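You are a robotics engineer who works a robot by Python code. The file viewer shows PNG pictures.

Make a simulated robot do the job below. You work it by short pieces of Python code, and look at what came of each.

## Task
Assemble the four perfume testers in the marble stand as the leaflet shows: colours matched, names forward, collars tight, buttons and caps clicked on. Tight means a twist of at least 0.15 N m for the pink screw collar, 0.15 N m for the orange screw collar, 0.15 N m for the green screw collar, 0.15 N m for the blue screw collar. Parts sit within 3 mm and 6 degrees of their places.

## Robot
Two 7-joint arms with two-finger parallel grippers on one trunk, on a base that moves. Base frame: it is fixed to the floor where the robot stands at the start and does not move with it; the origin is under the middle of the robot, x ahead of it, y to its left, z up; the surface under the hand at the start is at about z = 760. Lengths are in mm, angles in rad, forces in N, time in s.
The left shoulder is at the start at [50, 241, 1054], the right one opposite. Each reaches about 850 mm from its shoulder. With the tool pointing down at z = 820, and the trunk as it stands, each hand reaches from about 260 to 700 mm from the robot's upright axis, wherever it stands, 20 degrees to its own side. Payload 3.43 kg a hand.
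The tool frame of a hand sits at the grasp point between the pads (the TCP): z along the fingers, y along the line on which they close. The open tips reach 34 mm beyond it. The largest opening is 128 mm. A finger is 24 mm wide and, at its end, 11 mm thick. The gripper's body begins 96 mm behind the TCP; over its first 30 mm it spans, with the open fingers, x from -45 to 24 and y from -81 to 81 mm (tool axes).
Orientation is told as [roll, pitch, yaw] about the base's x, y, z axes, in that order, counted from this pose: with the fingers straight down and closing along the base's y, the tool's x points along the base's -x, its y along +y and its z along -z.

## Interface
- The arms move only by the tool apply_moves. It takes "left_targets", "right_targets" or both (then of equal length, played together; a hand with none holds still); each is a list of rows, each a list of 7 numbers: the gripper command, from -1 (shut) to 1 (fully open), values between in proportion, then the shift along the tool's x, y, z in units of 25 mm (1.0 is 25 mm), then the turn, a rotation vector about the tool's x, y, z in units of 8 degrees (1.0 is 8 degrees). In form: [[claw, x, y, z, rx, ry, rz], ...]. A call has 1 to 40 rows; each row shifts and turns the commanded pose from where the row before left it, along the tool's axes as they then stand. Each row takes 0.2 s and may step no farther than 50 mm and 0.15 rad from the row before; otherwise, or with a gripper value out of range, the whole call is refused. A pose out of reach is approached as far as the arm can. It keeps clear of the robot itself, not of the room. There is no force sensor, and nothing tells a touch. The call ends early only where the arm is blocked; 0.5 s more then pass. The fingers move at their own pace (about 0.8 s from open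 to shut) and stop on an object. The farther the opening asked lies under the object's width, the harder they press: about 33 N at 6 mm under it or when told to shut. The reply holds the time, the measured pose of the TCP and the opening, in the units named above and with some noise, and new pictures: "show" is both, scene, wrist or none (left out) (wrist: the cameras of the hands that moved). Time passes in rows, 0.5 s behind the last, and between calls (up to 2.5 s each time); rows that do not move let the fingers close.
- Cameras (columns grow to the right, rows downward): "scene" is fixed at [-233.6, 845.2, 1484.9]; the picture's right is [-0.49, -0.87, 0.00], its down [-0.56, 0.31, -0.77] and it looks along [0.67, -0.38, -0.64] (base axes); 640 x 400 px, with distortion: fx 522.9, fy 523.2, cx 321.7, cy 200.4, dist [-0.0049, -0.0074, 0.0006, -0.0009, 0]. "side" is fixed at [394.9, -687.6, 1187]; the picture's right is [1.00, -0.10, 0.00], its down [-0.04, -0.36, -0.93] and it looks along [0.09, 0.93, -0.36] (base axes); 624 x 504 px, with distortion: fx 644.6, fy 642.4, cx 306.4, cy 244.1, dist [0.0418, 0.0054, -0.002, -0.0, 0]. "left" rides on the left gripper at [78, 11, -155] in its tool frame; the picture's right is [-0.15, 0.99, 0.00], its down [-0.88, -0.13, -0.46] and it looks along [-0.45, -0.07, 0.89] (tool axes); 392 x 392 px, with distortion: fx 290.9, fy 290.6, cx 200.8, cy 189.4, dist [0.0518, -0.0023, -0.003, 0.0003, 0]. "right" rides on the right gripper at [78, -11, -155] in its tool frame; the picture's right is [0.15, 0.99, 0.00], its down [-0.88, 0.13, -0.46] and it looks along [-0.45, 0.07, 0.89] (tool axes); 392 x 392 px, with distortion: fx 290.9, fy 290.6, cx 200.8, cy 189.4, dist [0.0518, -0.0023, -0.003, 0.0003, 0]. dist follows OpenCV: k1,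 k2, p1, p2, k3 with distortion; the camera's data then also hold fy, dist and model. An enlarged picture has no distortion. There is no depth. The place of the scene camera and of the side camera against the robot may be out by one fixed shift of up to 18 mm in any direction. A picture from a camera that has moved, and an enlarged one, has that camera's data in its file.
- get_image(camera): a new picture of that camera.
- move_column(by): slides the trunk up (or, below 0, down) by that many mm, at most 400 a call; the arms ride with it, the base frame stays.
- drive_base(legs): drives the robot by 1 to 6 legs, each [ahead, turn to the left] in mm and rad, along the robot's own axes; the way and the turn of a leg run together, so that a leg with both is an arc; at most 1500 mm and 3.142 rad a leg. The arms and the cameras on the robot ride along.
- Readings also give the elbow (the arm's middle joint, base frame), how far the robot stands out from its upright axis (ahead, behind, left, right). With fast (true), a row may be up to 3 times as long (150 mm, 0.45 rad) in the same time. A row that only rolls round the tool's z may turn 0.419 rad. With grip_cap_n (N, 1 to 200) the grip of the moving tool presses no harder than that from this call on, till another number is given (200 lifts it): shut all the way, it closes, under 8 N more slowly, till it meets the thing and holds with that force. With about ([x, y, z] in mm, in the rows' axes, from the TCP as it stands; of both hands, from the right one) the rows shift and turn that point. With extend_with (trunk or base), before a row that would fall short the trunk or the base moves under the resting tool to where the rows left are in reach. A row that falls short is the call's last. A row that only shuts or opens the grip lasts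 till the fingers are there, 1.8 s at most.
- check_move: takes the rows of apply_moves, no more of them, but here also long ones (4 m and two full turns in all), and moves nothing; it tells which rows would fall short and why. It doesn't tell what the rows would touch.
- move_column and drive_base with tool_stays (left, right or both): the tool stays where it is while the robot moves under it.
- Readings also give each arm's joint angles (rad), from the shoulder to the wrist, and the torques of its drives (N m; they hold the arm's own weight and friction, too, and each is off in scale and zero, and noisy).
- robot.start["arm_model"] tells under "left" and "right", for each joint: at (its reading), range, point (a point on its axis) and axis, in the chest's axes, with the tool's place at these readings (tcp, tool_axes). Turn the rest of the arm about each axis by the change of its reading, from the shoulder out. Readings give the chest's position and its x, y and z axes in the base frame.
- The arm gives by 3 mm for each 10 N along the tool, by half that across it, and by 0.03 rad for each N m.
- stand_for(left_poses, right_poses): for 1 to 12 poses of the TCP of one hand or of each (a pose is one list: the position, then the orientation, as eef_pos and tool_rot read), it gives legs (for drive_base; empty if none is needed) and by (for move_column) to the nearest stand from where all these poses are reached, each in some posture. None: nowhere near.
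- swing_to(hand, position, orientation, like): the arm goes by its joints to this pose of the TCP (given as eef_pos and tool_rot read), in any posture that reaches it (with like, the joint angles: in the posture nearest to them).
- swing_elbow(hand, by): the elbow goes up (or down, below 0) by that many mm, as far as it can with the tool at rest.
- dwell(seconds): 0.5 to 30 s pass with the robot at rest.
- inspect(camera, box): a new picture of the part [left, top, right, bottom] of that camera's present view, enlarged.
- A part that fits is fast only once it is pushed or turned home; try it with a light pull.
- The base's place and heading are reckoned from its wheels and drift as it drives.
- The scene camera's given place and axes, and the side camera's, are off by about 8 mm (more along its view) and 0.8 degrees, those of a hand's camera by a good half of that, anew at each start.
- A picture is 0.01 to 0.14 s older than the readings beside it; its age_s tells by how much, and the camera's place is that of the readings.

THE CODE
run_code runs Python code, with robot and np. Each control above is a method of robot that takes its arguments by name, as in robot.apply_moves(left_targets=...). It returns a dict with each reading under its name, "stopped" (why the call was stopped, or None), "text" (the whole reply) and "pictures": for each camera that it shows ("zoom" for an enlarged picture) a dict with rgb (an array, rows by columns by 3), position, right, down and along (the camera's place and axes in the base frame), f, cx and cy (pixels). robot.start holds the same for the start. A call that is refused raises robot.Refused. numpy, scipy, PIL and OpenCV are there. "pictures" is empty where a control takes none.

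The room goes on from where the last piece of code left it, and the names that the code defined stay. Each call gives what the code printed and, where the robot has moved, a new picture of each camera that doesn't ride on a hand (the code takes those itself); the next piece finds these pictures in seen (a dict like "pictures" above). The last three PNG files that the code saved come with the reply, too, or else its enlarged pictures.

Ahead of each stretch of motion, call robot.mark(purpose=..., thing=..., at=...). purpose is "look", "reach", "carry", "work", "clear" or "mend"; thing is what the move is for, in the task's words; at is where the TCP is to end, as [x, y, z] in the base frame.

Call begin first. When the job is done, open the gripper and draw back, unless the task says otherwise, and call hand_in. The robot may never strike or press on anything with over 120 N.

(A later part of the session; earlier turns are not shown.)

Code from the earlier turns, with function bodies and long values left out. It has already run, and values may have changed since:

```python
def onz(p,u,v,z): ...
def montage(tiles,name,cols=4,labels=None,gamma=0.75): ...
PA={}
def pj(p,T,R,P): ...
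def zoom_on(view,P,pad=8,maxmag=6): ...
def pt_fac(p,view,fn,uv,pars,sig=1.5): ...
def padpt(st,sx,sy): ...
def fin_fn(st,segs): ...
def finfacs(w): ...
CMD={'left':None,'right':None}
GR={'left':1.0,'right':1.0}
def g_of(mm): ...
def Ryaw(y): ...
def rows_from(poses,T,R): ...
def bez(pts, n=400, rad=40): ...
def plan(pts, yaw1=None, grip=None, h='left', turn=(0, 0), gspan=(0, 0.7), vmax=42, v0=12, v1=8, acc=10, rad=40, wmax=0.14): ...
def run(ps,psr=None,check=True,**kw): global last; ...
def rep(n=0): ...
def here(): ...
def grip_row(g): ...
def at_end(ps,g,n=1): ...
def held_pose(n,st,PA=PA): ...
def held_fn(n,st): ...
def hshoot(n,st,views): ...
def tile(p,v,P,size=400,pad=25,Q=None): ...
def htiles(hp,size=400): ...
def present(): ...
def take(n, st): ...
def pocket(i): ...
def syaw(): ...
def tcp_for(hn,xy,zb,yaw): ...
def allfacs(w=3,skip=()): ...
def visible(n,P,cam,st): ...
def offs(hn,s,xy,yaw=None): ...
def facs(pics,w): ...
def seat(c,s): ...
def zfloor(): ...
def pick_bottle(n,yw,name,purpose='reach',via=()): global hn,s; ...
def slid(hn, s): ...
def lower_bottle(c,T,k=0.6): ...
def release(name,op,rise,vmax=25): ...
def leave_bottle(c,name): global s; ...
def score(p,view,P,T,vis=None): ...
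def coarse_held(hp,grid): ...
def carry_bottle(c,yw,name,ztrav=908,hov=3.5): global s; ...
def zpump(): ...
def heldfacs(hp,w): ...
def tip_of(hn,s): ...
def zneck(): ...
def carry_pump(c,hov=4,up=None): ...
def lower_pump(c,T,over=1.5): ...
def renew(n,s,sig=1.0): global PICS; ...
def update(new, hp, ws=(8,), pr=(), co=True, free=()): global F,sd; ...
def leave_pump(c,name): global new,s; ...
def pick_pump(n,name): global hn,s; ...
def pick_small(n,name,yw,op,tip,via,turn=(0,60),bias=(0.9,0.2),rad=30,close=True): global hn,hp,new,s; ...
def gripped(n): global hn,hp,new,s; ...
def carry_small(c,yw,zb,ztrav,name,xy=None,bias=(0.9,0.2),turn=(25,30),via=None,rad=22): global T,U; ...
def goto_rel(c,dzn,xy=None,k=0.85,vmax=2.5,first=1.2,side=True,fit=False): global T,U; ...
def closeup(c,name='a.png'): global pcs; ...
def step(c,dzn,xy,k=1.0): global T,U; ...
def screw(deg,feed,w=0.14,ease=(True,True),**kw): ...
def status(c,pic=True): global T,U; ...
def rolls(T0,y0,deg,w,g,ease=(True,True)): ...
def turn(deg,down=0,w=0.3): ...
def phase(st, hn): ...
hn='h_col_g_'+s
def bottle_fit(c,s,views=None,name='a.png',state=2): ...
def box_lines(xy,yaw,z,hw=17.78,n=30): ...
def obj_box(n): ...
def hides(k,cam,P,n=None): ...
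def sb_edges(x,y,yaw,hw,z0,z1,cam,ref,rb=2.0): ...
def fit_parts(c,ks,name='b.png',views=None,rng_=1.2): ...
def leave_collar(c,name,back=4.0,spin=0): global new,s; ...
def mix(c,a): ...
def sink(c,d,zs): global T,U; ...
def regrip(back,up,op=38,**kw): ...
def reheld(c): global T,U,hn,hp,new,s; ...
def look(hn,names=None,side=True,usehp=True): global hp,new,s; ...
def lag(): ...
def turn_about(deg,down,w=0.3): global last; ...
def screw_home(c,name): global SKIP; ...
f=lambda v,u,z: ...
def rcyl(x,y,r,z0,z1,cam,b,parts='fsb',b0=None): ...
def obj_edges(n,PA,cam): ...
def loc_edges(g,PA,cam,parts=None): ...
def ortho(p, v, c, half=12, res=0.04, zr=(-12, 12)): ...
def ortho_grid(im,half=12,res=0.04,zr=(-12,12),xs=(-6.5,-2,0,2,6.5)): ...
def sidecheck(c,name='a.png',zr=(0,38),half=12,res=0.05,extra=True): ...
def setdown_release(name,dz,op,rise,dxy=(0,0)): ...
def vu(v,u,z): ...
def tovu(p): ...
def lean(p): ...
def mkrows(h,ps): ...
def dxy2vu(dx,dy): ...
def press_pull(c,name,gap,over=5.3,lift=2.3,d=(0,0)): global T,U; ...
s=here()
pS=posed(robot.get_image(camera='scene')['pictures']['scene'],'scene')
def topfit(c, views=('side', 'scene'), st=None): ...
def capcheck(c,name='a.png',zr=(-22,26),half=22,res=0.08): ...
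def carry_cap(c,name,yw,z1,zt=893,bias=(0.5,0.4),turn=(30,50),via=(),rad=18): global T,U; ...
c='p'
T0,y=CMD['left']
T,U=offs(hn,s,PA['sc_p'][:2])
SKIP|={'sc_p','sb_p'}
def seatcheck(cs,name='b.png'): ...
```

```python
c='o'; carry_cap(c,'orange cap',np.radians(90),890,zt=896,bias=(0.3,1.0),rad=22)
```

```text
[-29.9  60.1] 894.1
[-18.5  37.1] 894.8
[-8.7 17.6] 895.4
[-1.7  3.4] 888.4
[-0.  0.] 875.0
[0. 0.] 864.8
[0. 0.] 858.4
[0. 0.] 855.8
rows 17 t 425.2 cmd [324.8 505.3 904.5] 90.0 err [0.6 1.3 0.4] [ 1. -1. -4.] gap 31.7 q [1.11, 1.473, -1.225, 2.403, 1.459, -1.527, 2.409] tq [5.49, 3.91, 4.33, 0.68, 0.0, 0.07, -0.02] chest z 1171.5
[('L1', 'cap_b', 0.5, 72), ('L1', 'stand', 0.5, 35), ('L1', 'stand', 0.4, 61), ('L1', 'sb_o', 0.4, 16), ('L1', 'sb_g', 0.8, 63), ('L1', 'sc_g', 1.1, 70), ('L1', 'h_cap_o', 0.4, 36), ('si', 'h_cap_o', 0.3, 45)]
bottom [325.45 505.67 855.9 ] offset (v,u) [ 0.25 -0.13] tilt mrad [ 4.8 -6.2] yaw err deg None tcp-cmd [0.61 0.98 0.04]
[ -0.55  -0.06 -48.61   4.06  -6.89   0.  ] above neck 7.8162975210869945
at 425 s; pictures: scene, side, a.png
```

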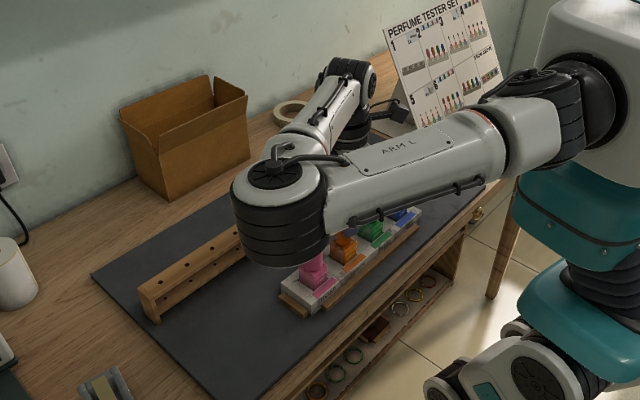

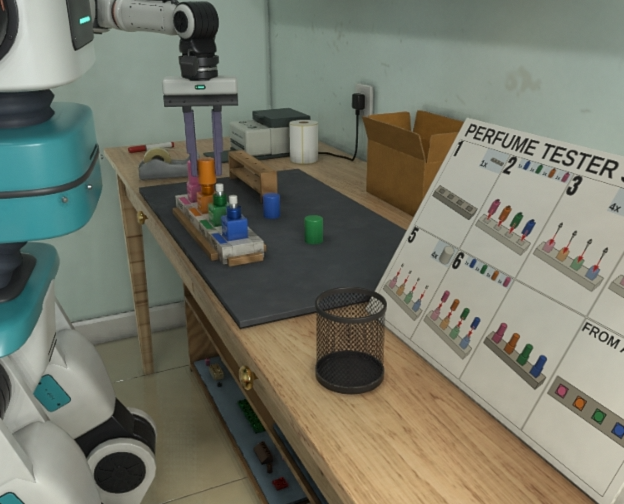

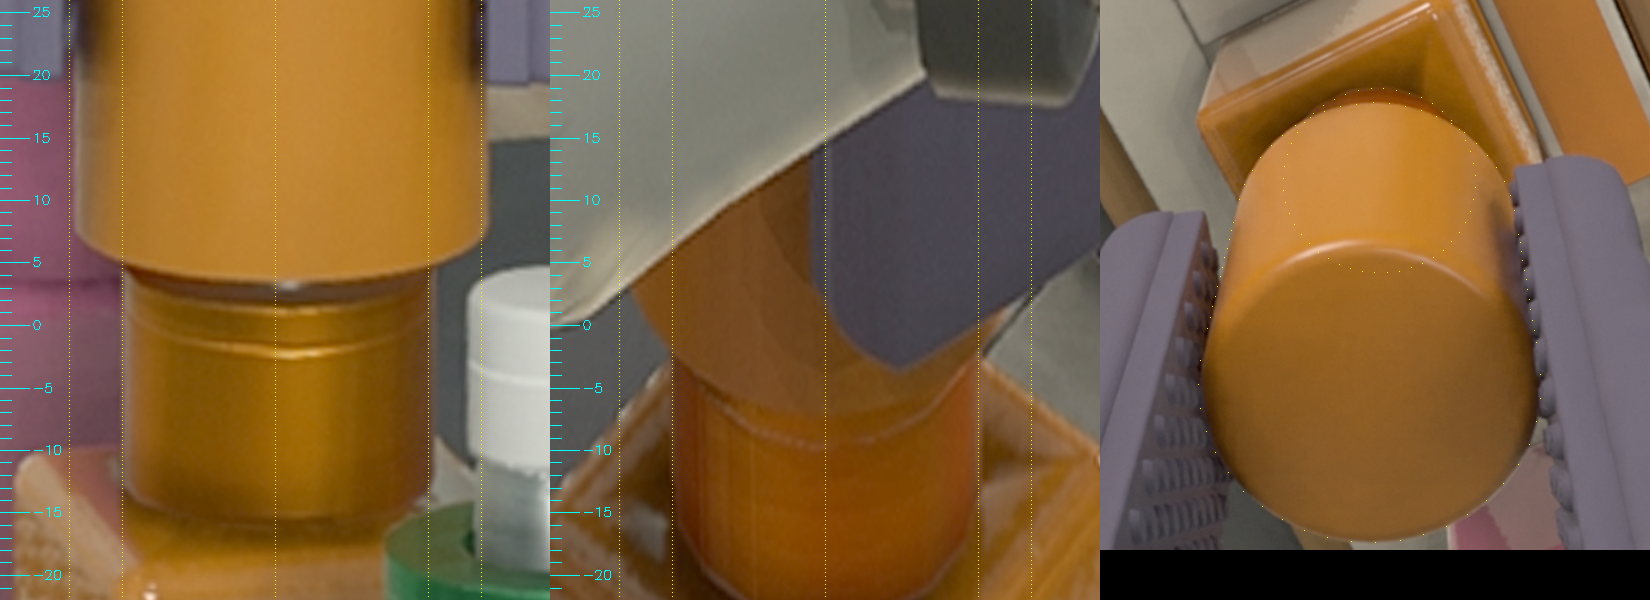

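```python
def cap_home(c,name,d=(0,0),lift=3.0,over=6.3):
    global T,U
    h=T[2]-zneck(); D=h+0.5
    robot.mark(purpose='carry',thing=name,at=(CMD['left'][0]+[*d,-D]).tolist())
    h=sink(c,dxy2vu(*d),[D*0.15,D*0.4,D*0.7,D]); L=lag(); print('lag',L)
    if L>0.9 or h>0.8: capcheck(c); print('NOT FREE'); return False
    e=np.clip(PA['sc_'+c][:2]-T[:2],-0.8,0.8)*0.7; gap=h+12.9
    T0,y=CMD['left']; robot.mark(purpose='work',thing=name+': press home, light pull',at=(T0+[*e,lift-gap]).tolist())
    zs=[-3,-6.5,-gap+2.5,-gap,-gap-over*0.35,-gap-over*0.7,-gap-over,-gap-over]+list(np.linspace(-gap-over,lift-gap,4)[1:])
    run([(T0+[*e,z],y,-1) for z in zs])
    look(hn,usehp=False); T,U=offs(hn,s,PA['sc_'+c][:2]); print('above neck',T[2]-zneck(),'lag',lag()); slid(hn,s); capcheck(c,zr=(-28,20)); return True
cap_home(c,'orange cap',d=(-0.15,0))
```

```text
rows 4 t 426.4 cmd [324.7 505.3 896.1] 90.0 err [-0.1  1.6  0.5] [ 2. -1. -4.] gap 31.7 q [1.089, 1.471, -1.239, 2.403, 1.433, -1.508, 2.412] tq [5.35, 4.23, 4.37, 1.02, -0.04, 0.08, -0.04] chest z 1171.5
[('L1', 'cap_b', 0.3, 72), ('L1', 'stand', 0.9, 33), ('L1', 'stand', 0.8, 54), ('L1', 'sb_g', 0.8, 67), ('L1', 'sc_g', 0.9, 70)]
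bottom [324.43 505.61 847.52] offset (v,u) [-0.56  0.35] tilt mrad [ 6.6 -7.2] yaw err deg None tcp-cmd [-0.17  0.88 -0.02]
above neck -0.56
lag -0.8166546431763664
rows 11 t 429.0 cmd [325.2 505.3 886.8] 90.0 err [ 0.3  1.  -0.1] [ 2. -3. -5.] gap 31.7 q [1.063, 1.461, -1.251, 2.393, 1.398, -1.487, 2.414] tq [6.6, 3.87, 4.91, 1.3, 0.21, 0.25, -0.04] chest z 1171.4
[('L1', 'cap_b', 0.3, 72), ('L1', 'stand', 0.9, 31), ('L1', 'stand', 0.8, 56), ('L1', 'sb_g', 0.9, 65), ('L1', 'sc_g', 1.0, 70)]
bottom [326.   505.56 837.36] offset (v,u) [ 0.74 -0.4 ] tilt mrad [ 6.4 -7.6] yaw err deg None tcp-cmd [ 0.87  0.74 -0.84]
above neck -10.720740510712062 lag -1.6371412081199879
slid [ 0.18 -0.01 -0.49] 0.36053234007800233 37
at 429 s; pictures: scene, side, a.png
```

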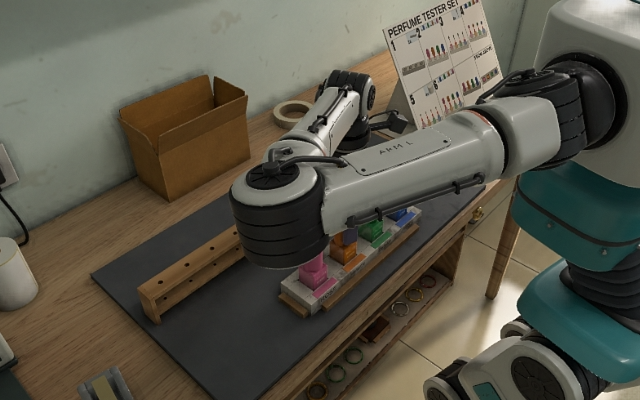

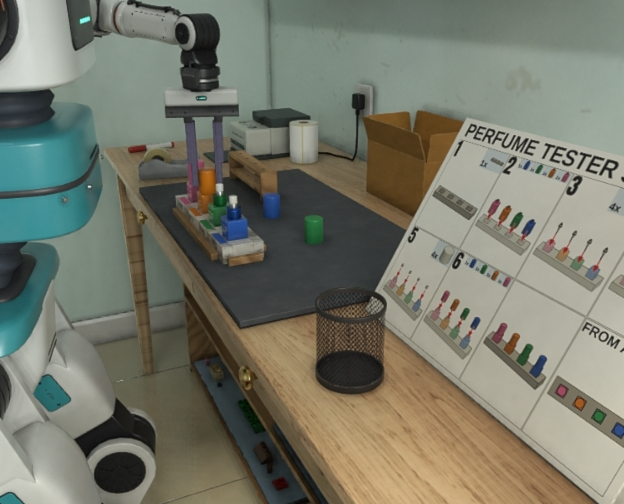

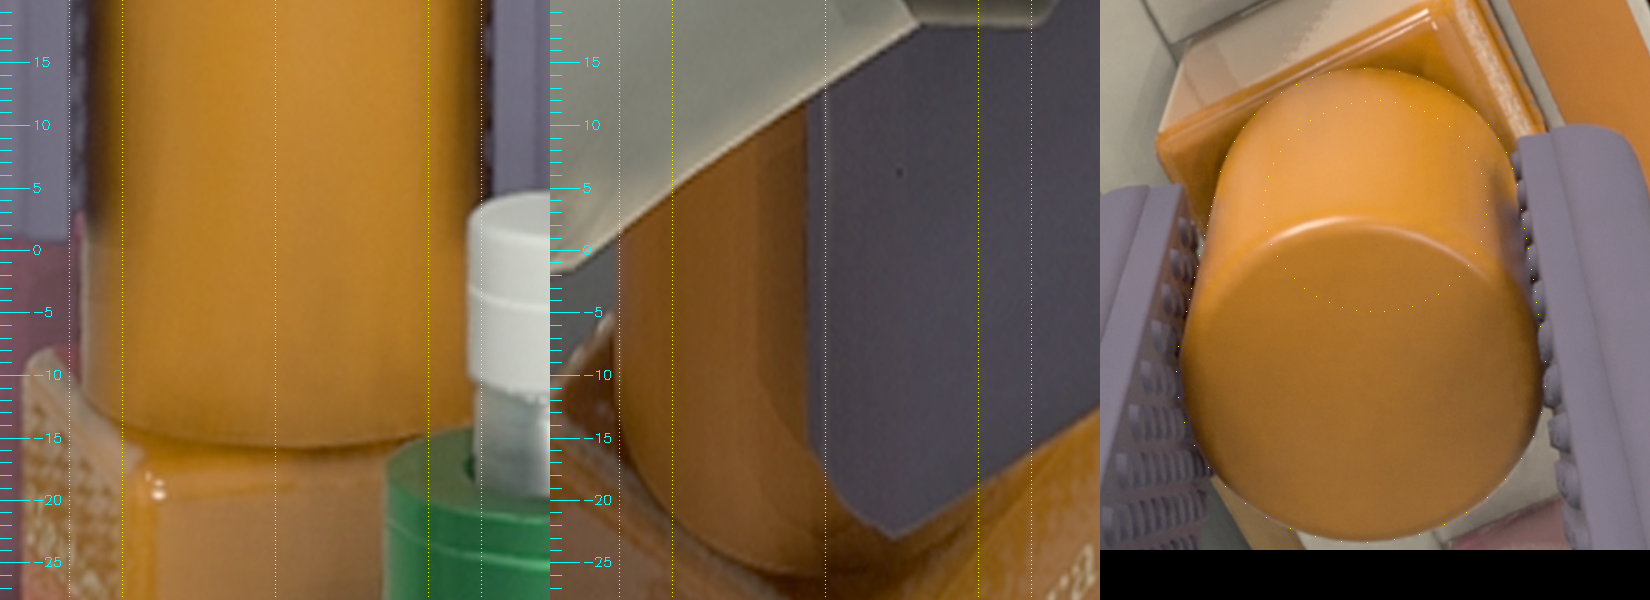

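```python
setdown_release('orange cap',3.2,52,40,dxy=(-0.6,0.1))
SKIP|={'sc_o','sb_o'}
pick_small('cap_g','green cap',np.radians(86),56,16.0,via=lambda t:[[*t[:2],905]],turn=(10,60),bias=(0.4,0.3),rad=55)
seatcheck('po')
```

```text
rows 8 t 431.3 cmd [324.6 505.4 923.6] 90.0 err [0.2 0.4 0.8] [-2. -2. -4.] gap 51.7 q [1.133, 1.475, -1.169, 2.416, 1.515, -1.58, 2.417] tq [5.67, 2.76, 4.49, 0.04, 0.03, -0.07, -0.08] chest z 1171.5
rows 15 t 435.1 cmd [511.6 392.8 819.9] 86.0 err [1.4 1.5 0.7] [-1.  0.  1.] gap 32.1 q [1.168, 0.703, -1.389, 1.677, 1.257, -1.518, 2.375] tq [13.91, 1.21, 5.51, 1.81, 0.01, 0.0, -0.03] chest z 1171.3
[]
in hand [ -1.58   0.72 -49.  ]
[('L1', 'h_cap_g', 0.3, 38)]
h_cap_g [ -1.51  -0.05 -48.98   2.3    4.77  -0.  ] [0.13 0.08 0.54 3.88 6.01 1.  ]
at 435 s; pictures: scene, side, a.png, b.png
```

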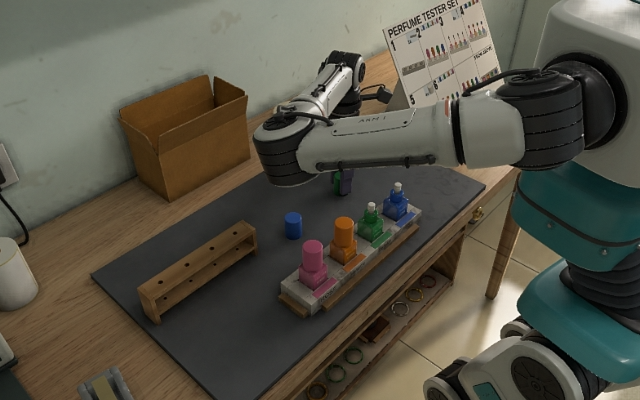

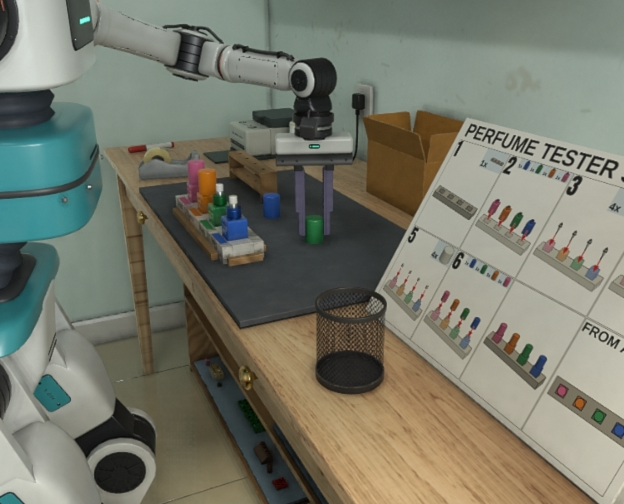

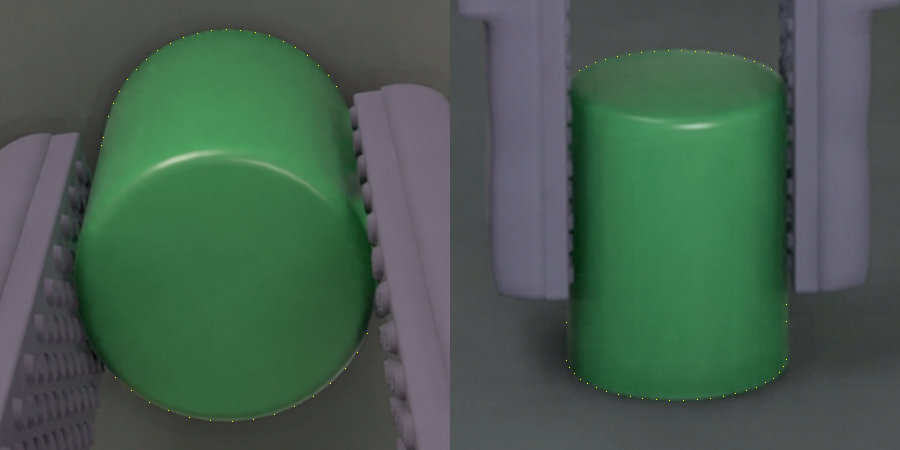

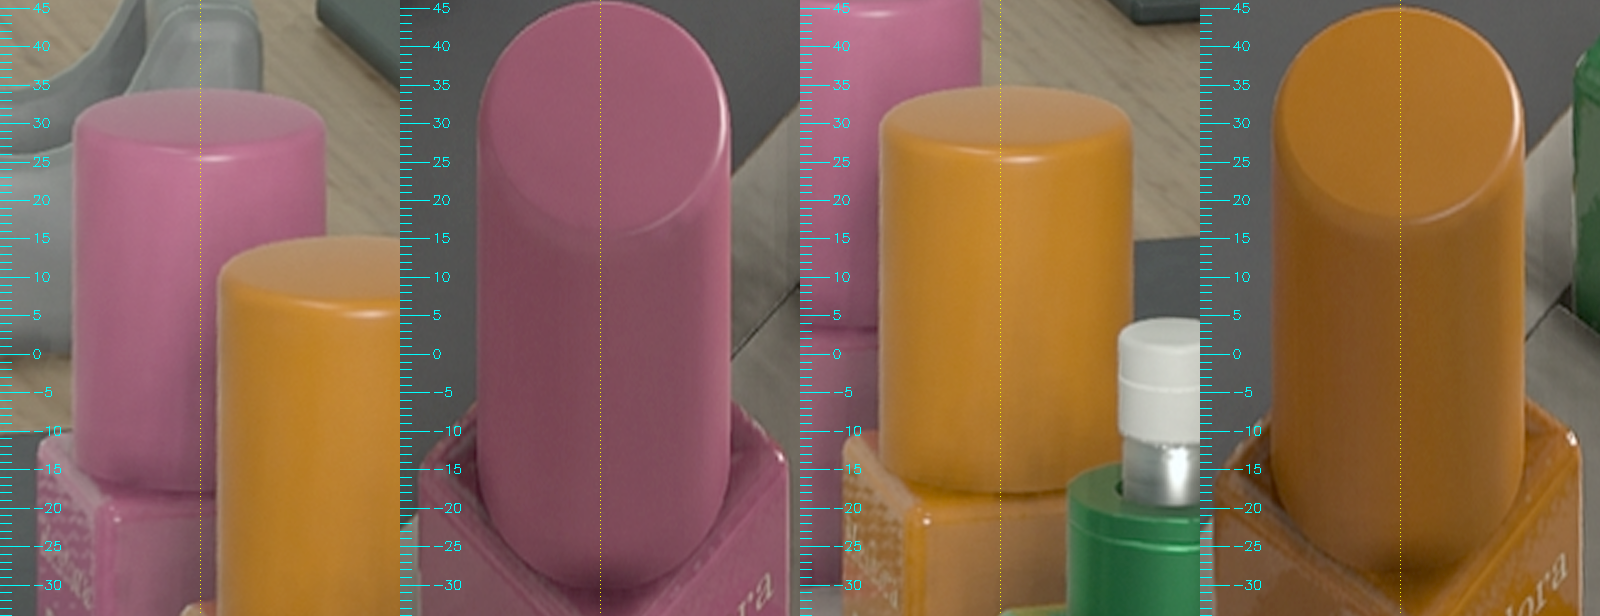

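```python
c='g'; carry_cap(c,'green cap',np.radians(88),868,zt=897,bias=(0.5,0.6),rad=22)
```

```text
[ 70.2 -17.5] 884.5
[ 44.3 -11. ] 889.1
[22.3 -5.6] 893.0
[ 4.8 -1.2] 890.1
[ 0. -0.] 876.4
[0. 0.] 865.5
[0. 0.] 858.7
[0. 0.] 855.8
rows 15 t 438.5 cmd [348.5 433.4 904.8] 88.0 err [ 1.2 -0.5  1.6] [-3.  1. -5.] gap 32.1 q [1.164, 1.164, -1.257, 2.389, 1.415, -1.641, 2.642] tq [8.76, 2.63, 4.51, 0.81, 0.09, -0.02, -0.05] chest z 1171.9
[('L1', 'stand', 0.4, 40), ('L1', 'stand', 0.7, 69), ('L1', 'sb_b', 1.1, 69), ('L1', 'sc_b', 1.0, 69), ('L1', 'h_cap_g', 0.4, 37), ('si', 'h_cap_g', 0.5, 45)]
bottom [349.04 432.6  856.38] offset (v,u) [0.05 0.12] tilt mrad [ 2.1 -5.5] yaw err deg None tcp-cmd [0.48 0.92 0.03]
[ -1.64  -0.   -48.41   4.28  -6.7   -0.  ] above neck 8.301916998665092
at 439 s; pictures: scene, side, a.png
```

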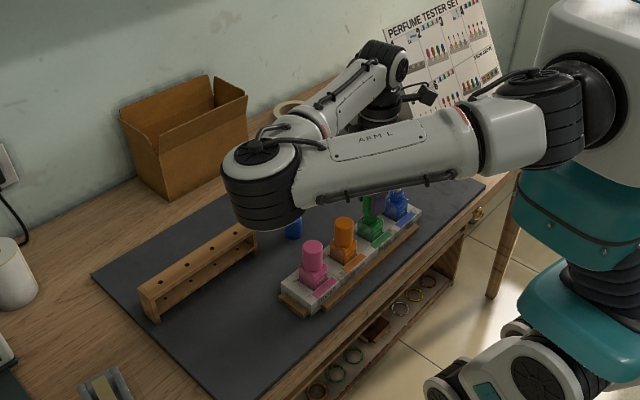

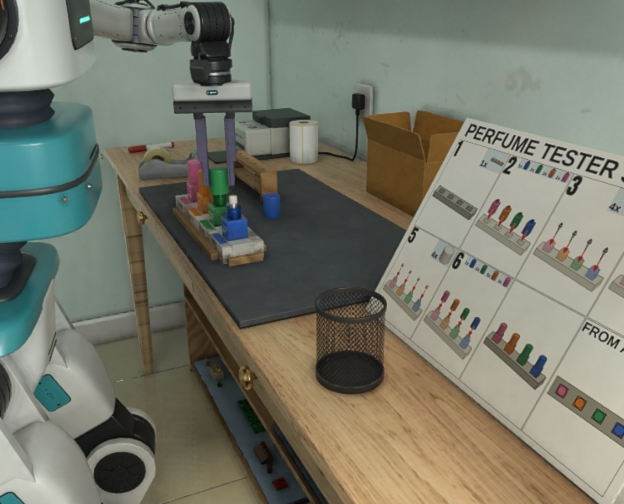

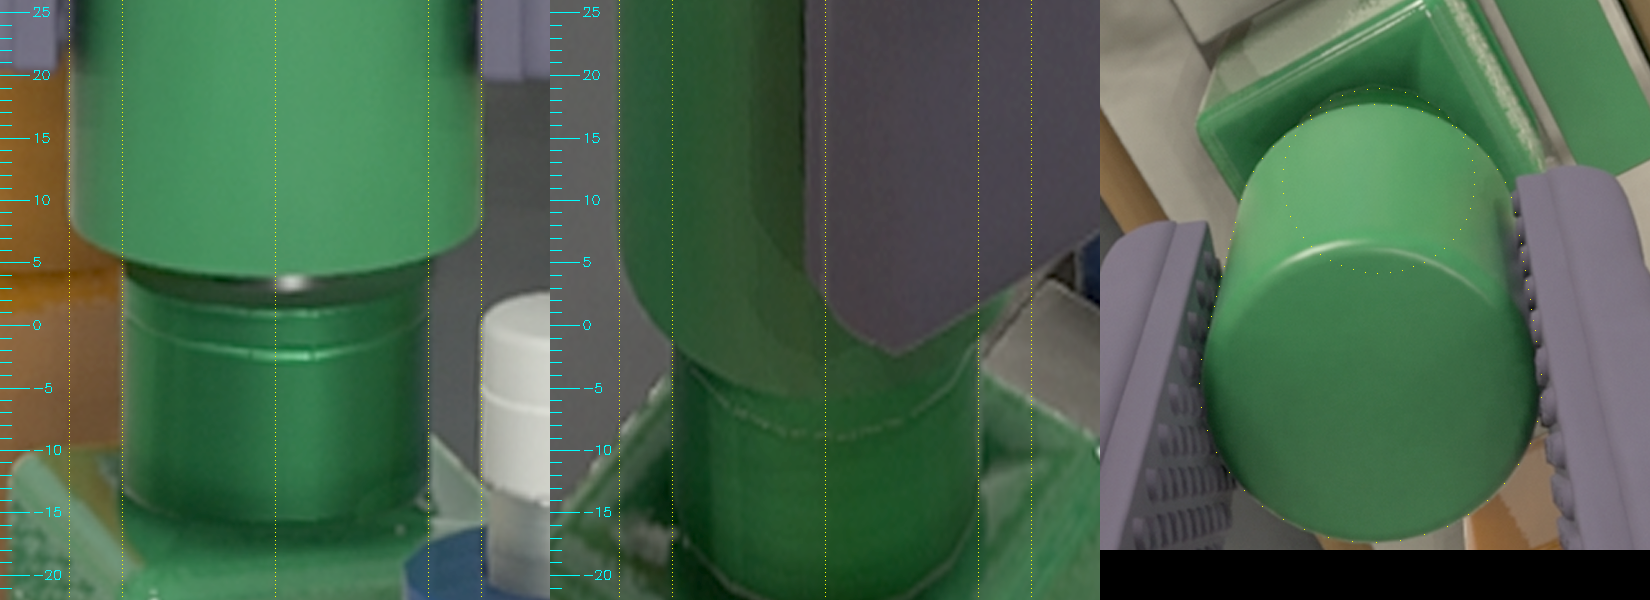

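```python
cap_home(c,'green cap',d=(0.1,-0.05))
```

```text
rows 4 t 439.6 cmd [348.6 433.3 896. ] 88.0 err [ 0.6 -0.3  0.2] [-3.  1. -5.] gap 32.1 q [1.143, 1.162, -1.271, 2.384, 1.386, -1.623, 2.637] tq [7.7, 2.85, 4.52, 1.59, -0.06, 0.05, -0.02] chest z 1171.9
[('L1', 'stand', 0.5, 44), ('L1', 'stand', 0.6, 64), ('L1', 'sb_b', 1.3, 65), ('L1', 'sc_b', 0.9, 59)]
bottom [349.74 432.59 846.9 ] offset (v,u) [ 0.49 -0.41] tilt mrad [ 2.1 -5.8] yaw err deg None tcp-cmd [ 1.07  0.95 -0.65]
above neck -1.18
lag -1.4477628351858585
rows 11 t 442.4 cmd [348.1 433.3 887.2] 88.0 err [-0.   0.8  2.1] [-3.  3. -5.] gap 32.1 q [1.119, 1.162, -1.279, 2.382, 1.358, -1.607, 2.637] tq [8.88, 2.99, 4.66, 1.52, -0.02, -0.13, 0.01] chest z 1171.9
[('L1', 'stand', 0.5, 40), ('L1', 'stand', 0.6, 63), ('L1', 'sb_b', 1.3, 58), ('L1', 'sc_b', 1.0, 72)]
bottom [348.73 432.26 838.39] offset (v,u) [-0.35 -0.11] tilt mrad [ 1.8 -5. ] yaw err deg None tcp-cmd [ 0.54  0.74 -0.44]
above neck -9.69018771778508 lag -1.239333362190041
slid [ 0.11 -0.04 -0.33] 0.3034427857679361 38
at 442 s; pictures: scene, side, a.png
```

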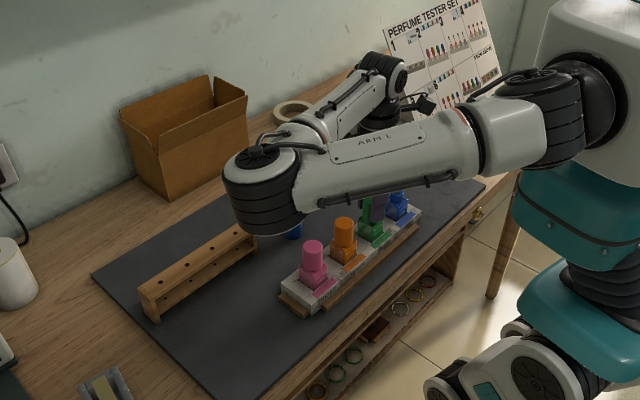

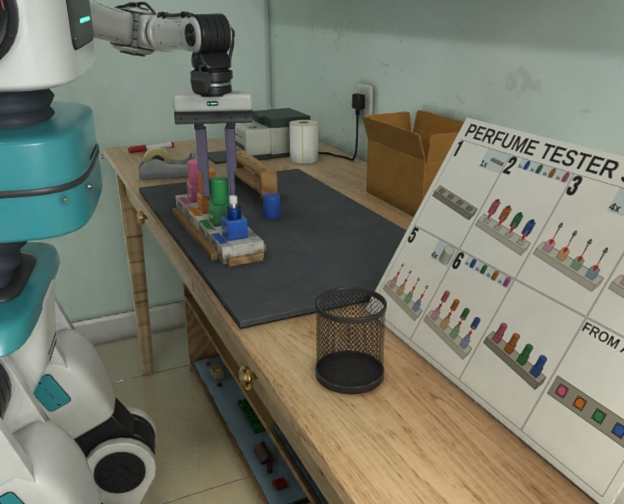

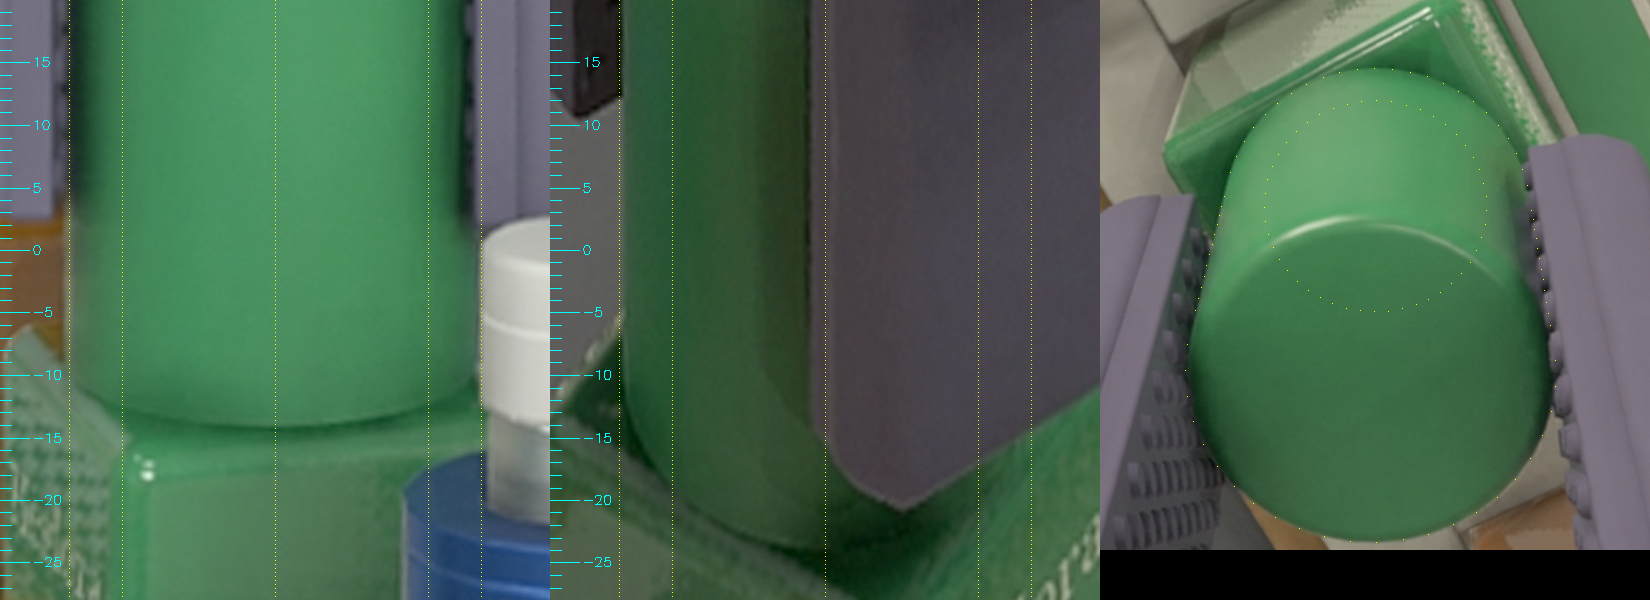

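```python
P=onz(pS,256,249,770.5); print('rack right end',tovu(P).round())
setdown_release('green cap',4.6,52,42,dxy=(0.3,0.0))
SKIP|={'sc_g','sb_g'}
pick_small('cap_b','blue cap',np.radians(86),56,16.0,via=lambda t:[[*t[:2],915]],turn=(10,60),bias=(0.4,0.8),rad=45)
seatcheck('gb')
```

```text
rack right end [151. 114.]
rows 8 t 444.6 cmd [348.4 433.3 924.6] 88.0 err [1.2 1.8 0.8] [-2.  1.  4.] gap 51.8 q [1.222, 1.164, -1.237, 2.395, 1.484, -1.676, 2.658] tq [8.47, 1.45, 4.56, 0.34, 0.1, -0.1, 0.01] chest z 1172.7
rows 14 t 448.1 cmd [446.1 542.7 819.9] 86.0 err [ 0.9 -1.1  1.1] [ 1. -3. -5.] gap 31.8 q [1.08, 1.166, -1.34, 1.855, 1.323, -1.412, 2.1] tq [10.17, 3.79, 5.52, 1.25, 0.02, 0.01, -0.01] chest z 1173.4
[]
in hand [  1.18   0.43 -49.61]
[('L1', 'h_cap_b', 0.3, 36)]
h_cap_b [  0.04  -0.22 -49.55  -3.67  -0.1   -0.  ] [0.13 0.08 0.54 3.39 6.04 1.  ]
at 448 s; pictures: scene, side, a.png, b.png
```

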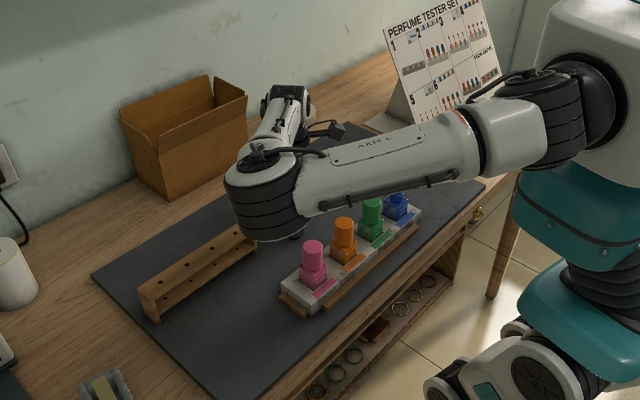

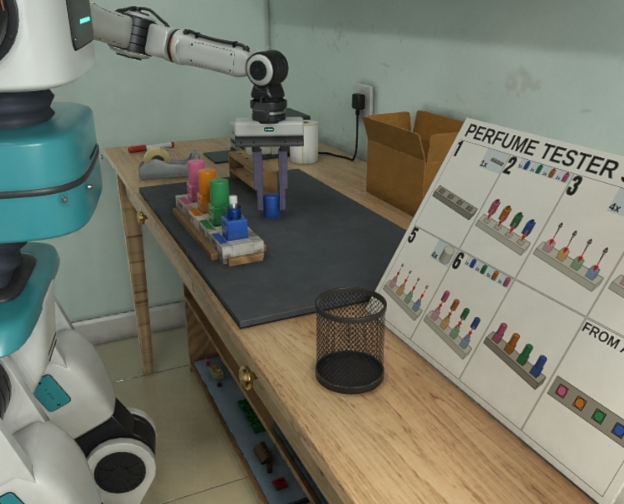

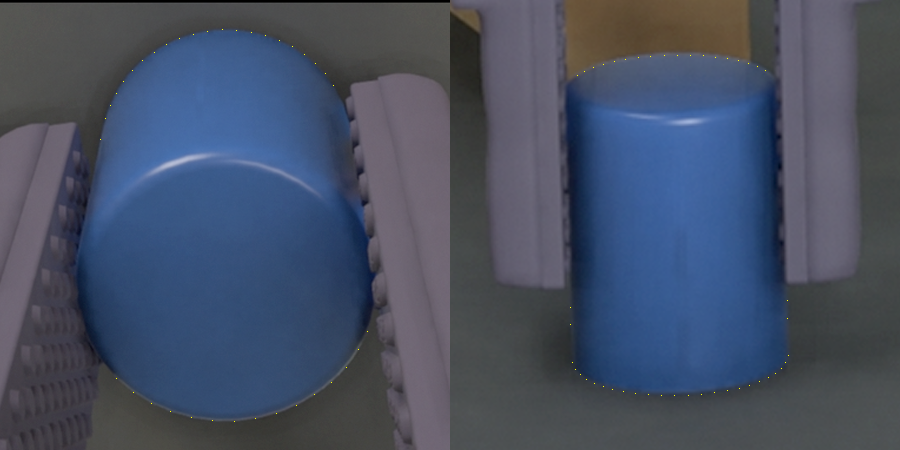

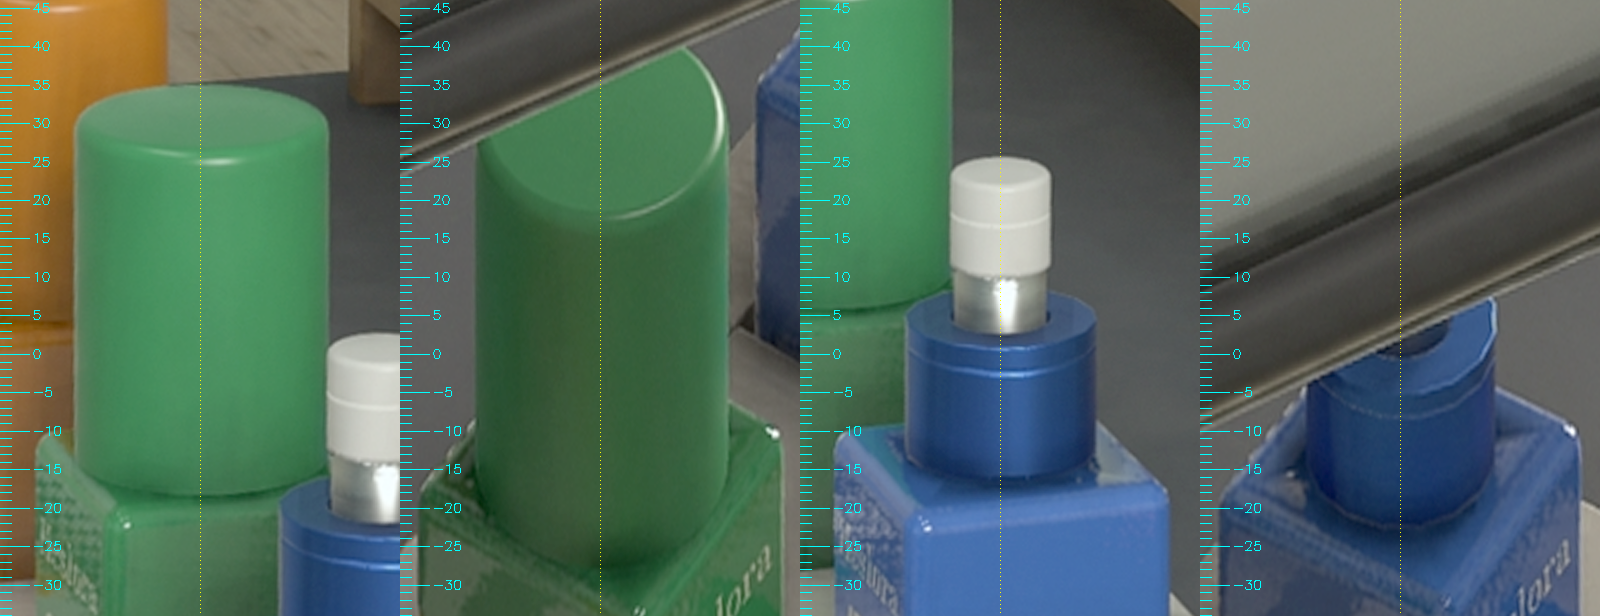

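```python
c='b'; carry_cap(c,'blue cap',np.radians(84),882,zt=897,bias=(0.8,0.8),rad=22)
```

```text
[27.3 68.7] 891.5
[17.2 43.1] 893.5
[ 8.5 21.4] 895.3
[1.8 4.6] 890.5
[0. 0.] 876.5
[0. 0.] 865.5
[0. 0.] 858.6
[0. 0.] 855.8
rows 16 t 451.6 cmd [372.  356.4 905.3] 84.0 err [0.3 0.7 0.7] [-1. -1.  2.] gap 31.8 q [1.236, 0.834, -1.323, 2.292, 1.4, -1.716, 2.801] tq [10.25, 1.44, 4.72, 1.4, -0.04, 0.05, 0.02] chest z 1171.0
[('L1', 'stand', 0.9, 55), ('L1', 'h_cap_b', 0.4, 37), ('si', 'h_cap_b', 0.4, 43)]
bottom [372.85 358.06 855.23] offset (v,u) [0.1  0.85] tilt mrad [-8.5 -3.4] yaw err deg None tcp-cmd [ 0.58  1.6  -0.56]
[  0.04  -0.27 -49.54  -8.21  -3.14  -0.  ] above neck 7.1475994876723234
at 452 s; pictures: scene, side, a.png
```

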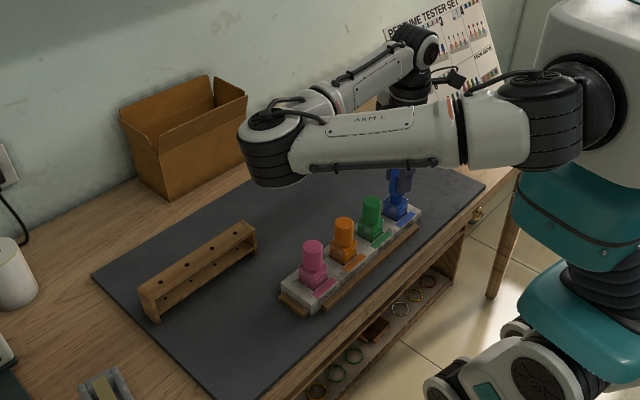

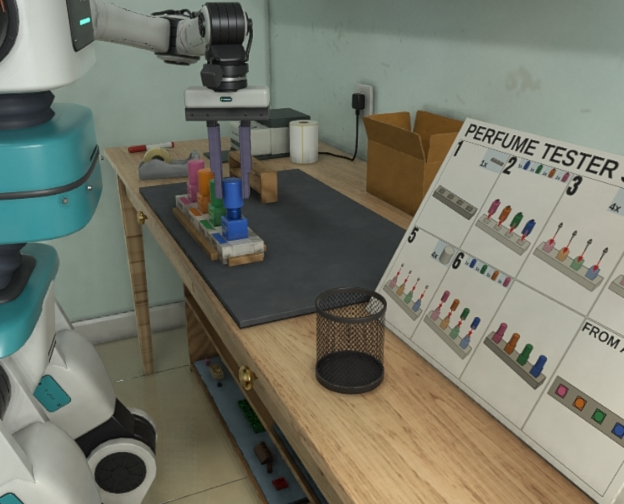

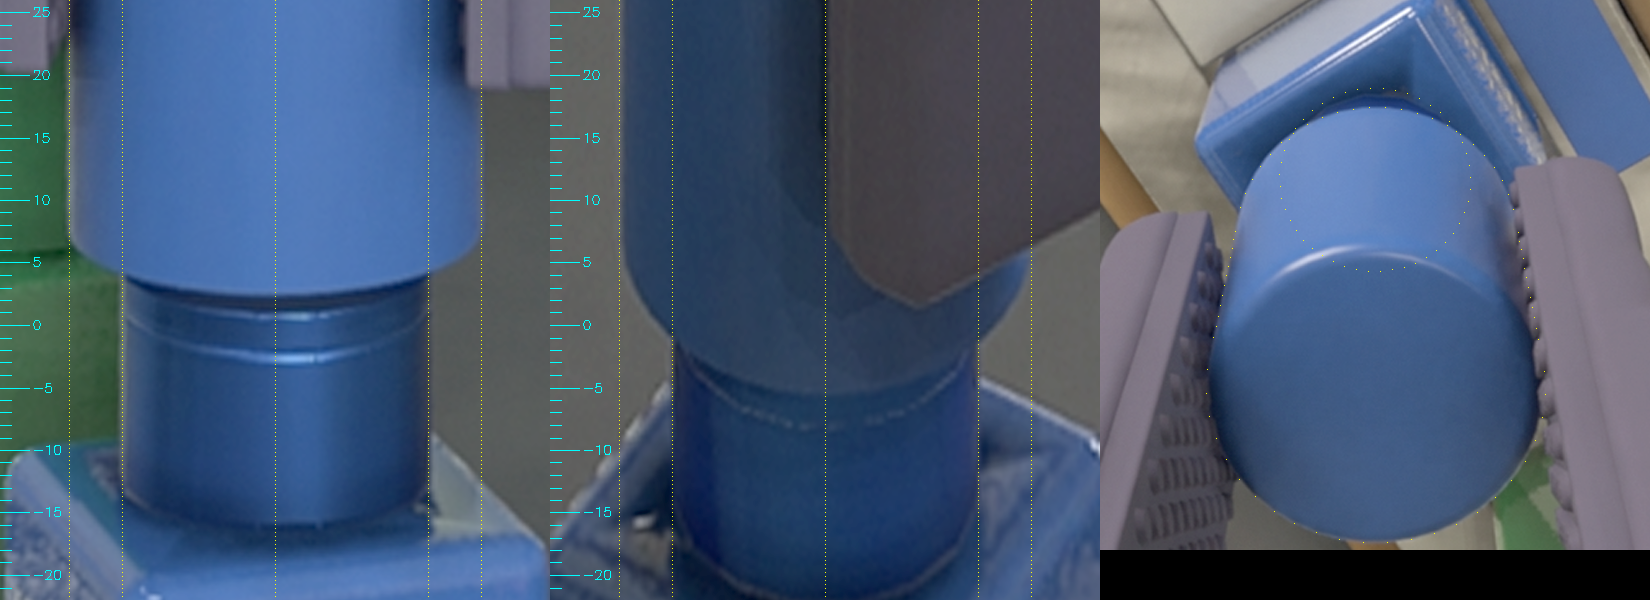

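```python
cap_home(c,'blue cap',d=(0.1,-0.35),lift=2.6)
```

```text
rows 4 t 452.9 cmd [372.1 356.  897.7] 84.0 err [ 0.   1.6 -0.4] [ 0. -1.  2.] gap 31.8 q [1.218, 0.836, -1.335, 2.288, 1.375, -1.703, 2.794] tq [10.04, 0.6, 4.5, 0.98, -0.07, 0.06, -0.06] chest z 1171.0
[('L1', 'stand', 0.6, 54)]
bottom [372.66 358.68 846.24] offset (v,u) [-0.1  1.2] tilt mrad [-7.6 -4. ] yaw err deg None tcp-cmd [ 0.34  2.54 -1.9 ]
above neck -1.84
lag -2.704488884282841
rows 11 t 455.3 cmd [372.3 355.5 889.2] 84.0 err [1.5 1.6 0.5] [-1. -1.  2.] gap 31.8 q [1.199, 0.834, -1.346, 2.281, 1.347, -1.691, 2.789] tq [10.9, 1.5, 5.11, 1.36, 0.08, -0.04, 0.0] chest z 1170.9
[('L1', 'stand', 0.4, 27), ('L1', 'stand', 0.6, 46)]
bottom [373.49 358.33 837.59] offset (v,u) [0.79 0.91] tilt mrad [-9.4 -3.7] yaw err deg None tcp-cmd [ 0.83  2.76 -2.1 ]
above neck -10.493852331015773 lag -2.8988174246857623
slid [ 0.2  -0.04 -0.6 ] 0.42359724212079314 34
at 455 s; pictures: scene, side, a.png
```

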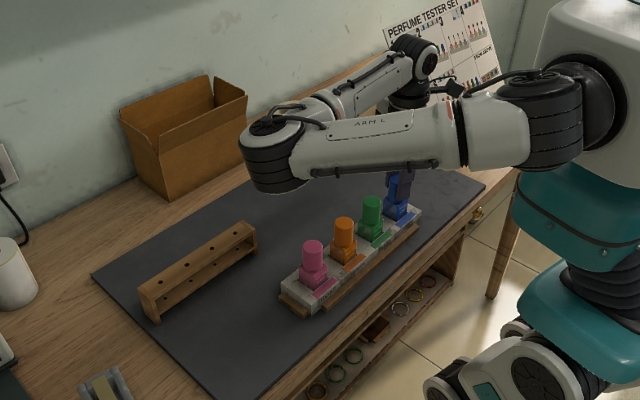

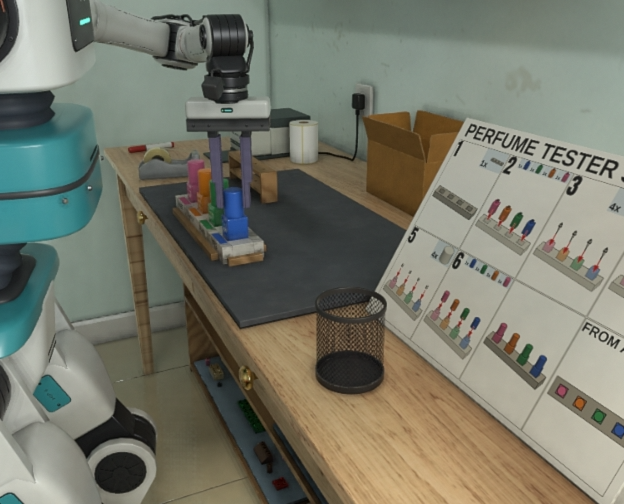

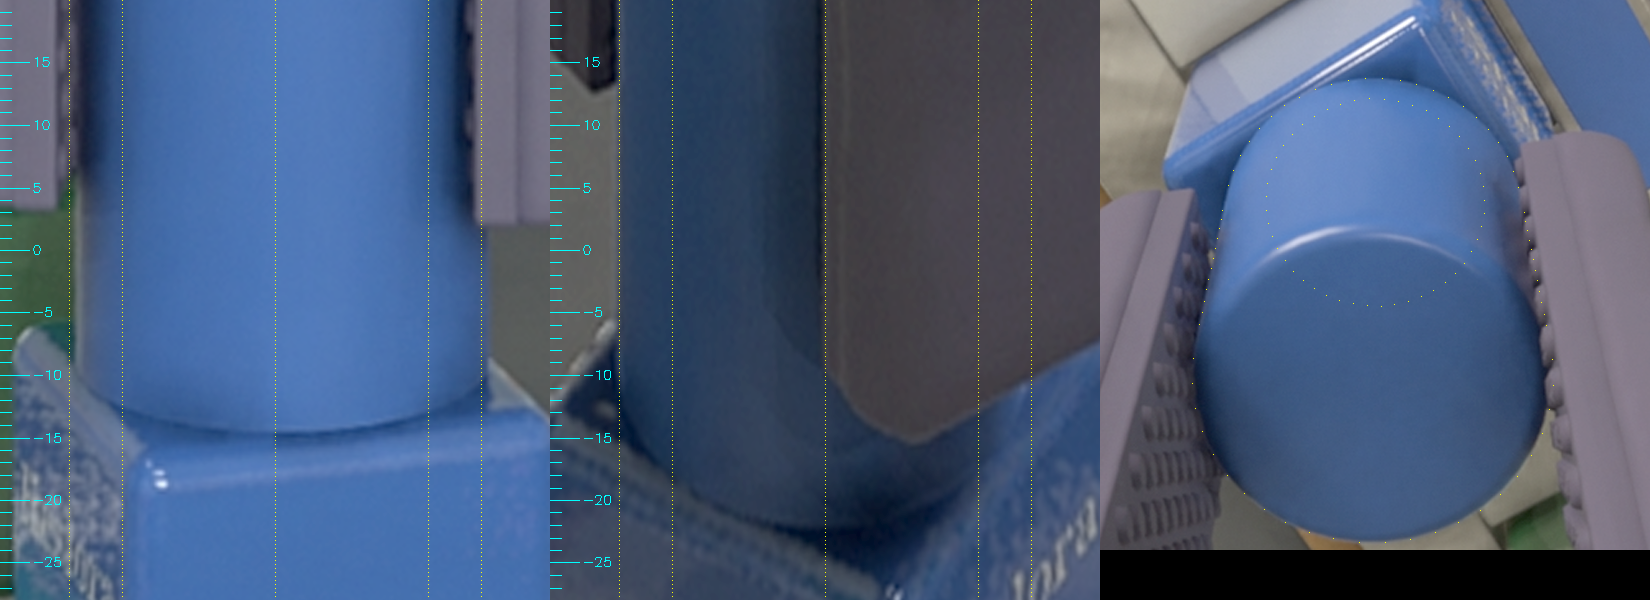

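```python
T0,y=CMD['left']; dz=4.5; dxy=(-0.5,0.0); T1=T0+[*dxy,-dz]; g=g_of(52); end=np.array([400.,310.,1030.])
ps=[(T0+[*dxy,-dz*0.6],y,-1),(T1,y,-1),(T1,y,-1),(T1,y,g)]
CMD['left']=(T1,y); GR['left']=g; ps+=plan([T1+[0,0,70],end],np.radians(70),1.0,turn=(60,0),gspan=(0.35,0.95),vmax=32,v0=10,v1=10,acc=8,rad=25); CMD['left']=(T0,y); GR['left']=-1
for p,yy,gg in ps: print(p.round(1),round(np.degrees(yy)),round(gg,2))
robot.mark(purpose='clear',thing='blue cap',at=end.tolist())
run(ps)
seatcheck('pogb',name='b.png')
```

```text
[371.8 355.5 886.5] 84 -1
[371.8 355.5 884.7] 84 -1
[371.8 355.5 884.7] 84 -1
[371.8 355.5 884.7] 84 -0.19
[371.8 355.5 893.4] 84 -0.19
[371.8 355.5 908.8] 84 -0.19
[371.8 355.5 931.1] 84 -0.19
[374.7 350.8 958.7] 82 -0.0
[381.9 339.2 981.6] 78 0.22
[388.6 328.4 999.5] 75 0.44
[ 393.8  319.9 1013.5] 72 0.66
[ 397.6  313.8 1023.7] 71 0.88
[ 400.  310. 1030.] 70 1.0
rows 13 t 458.5 cmd [ 400.  310. 1030.] 70.0 err [ 1.4 -0.1  0.4] [ 3.  2. -4.] gap 127.5 q [1.703, 0.639, -1.377, 2.087, 1.806, -1.754, 2.615] tq [11.81, -0.19, 5.23, -0.92, -0.03, 0.02, 0.0] chest z 1170.1
at 459 s; pictures: scene, side, b.png
```

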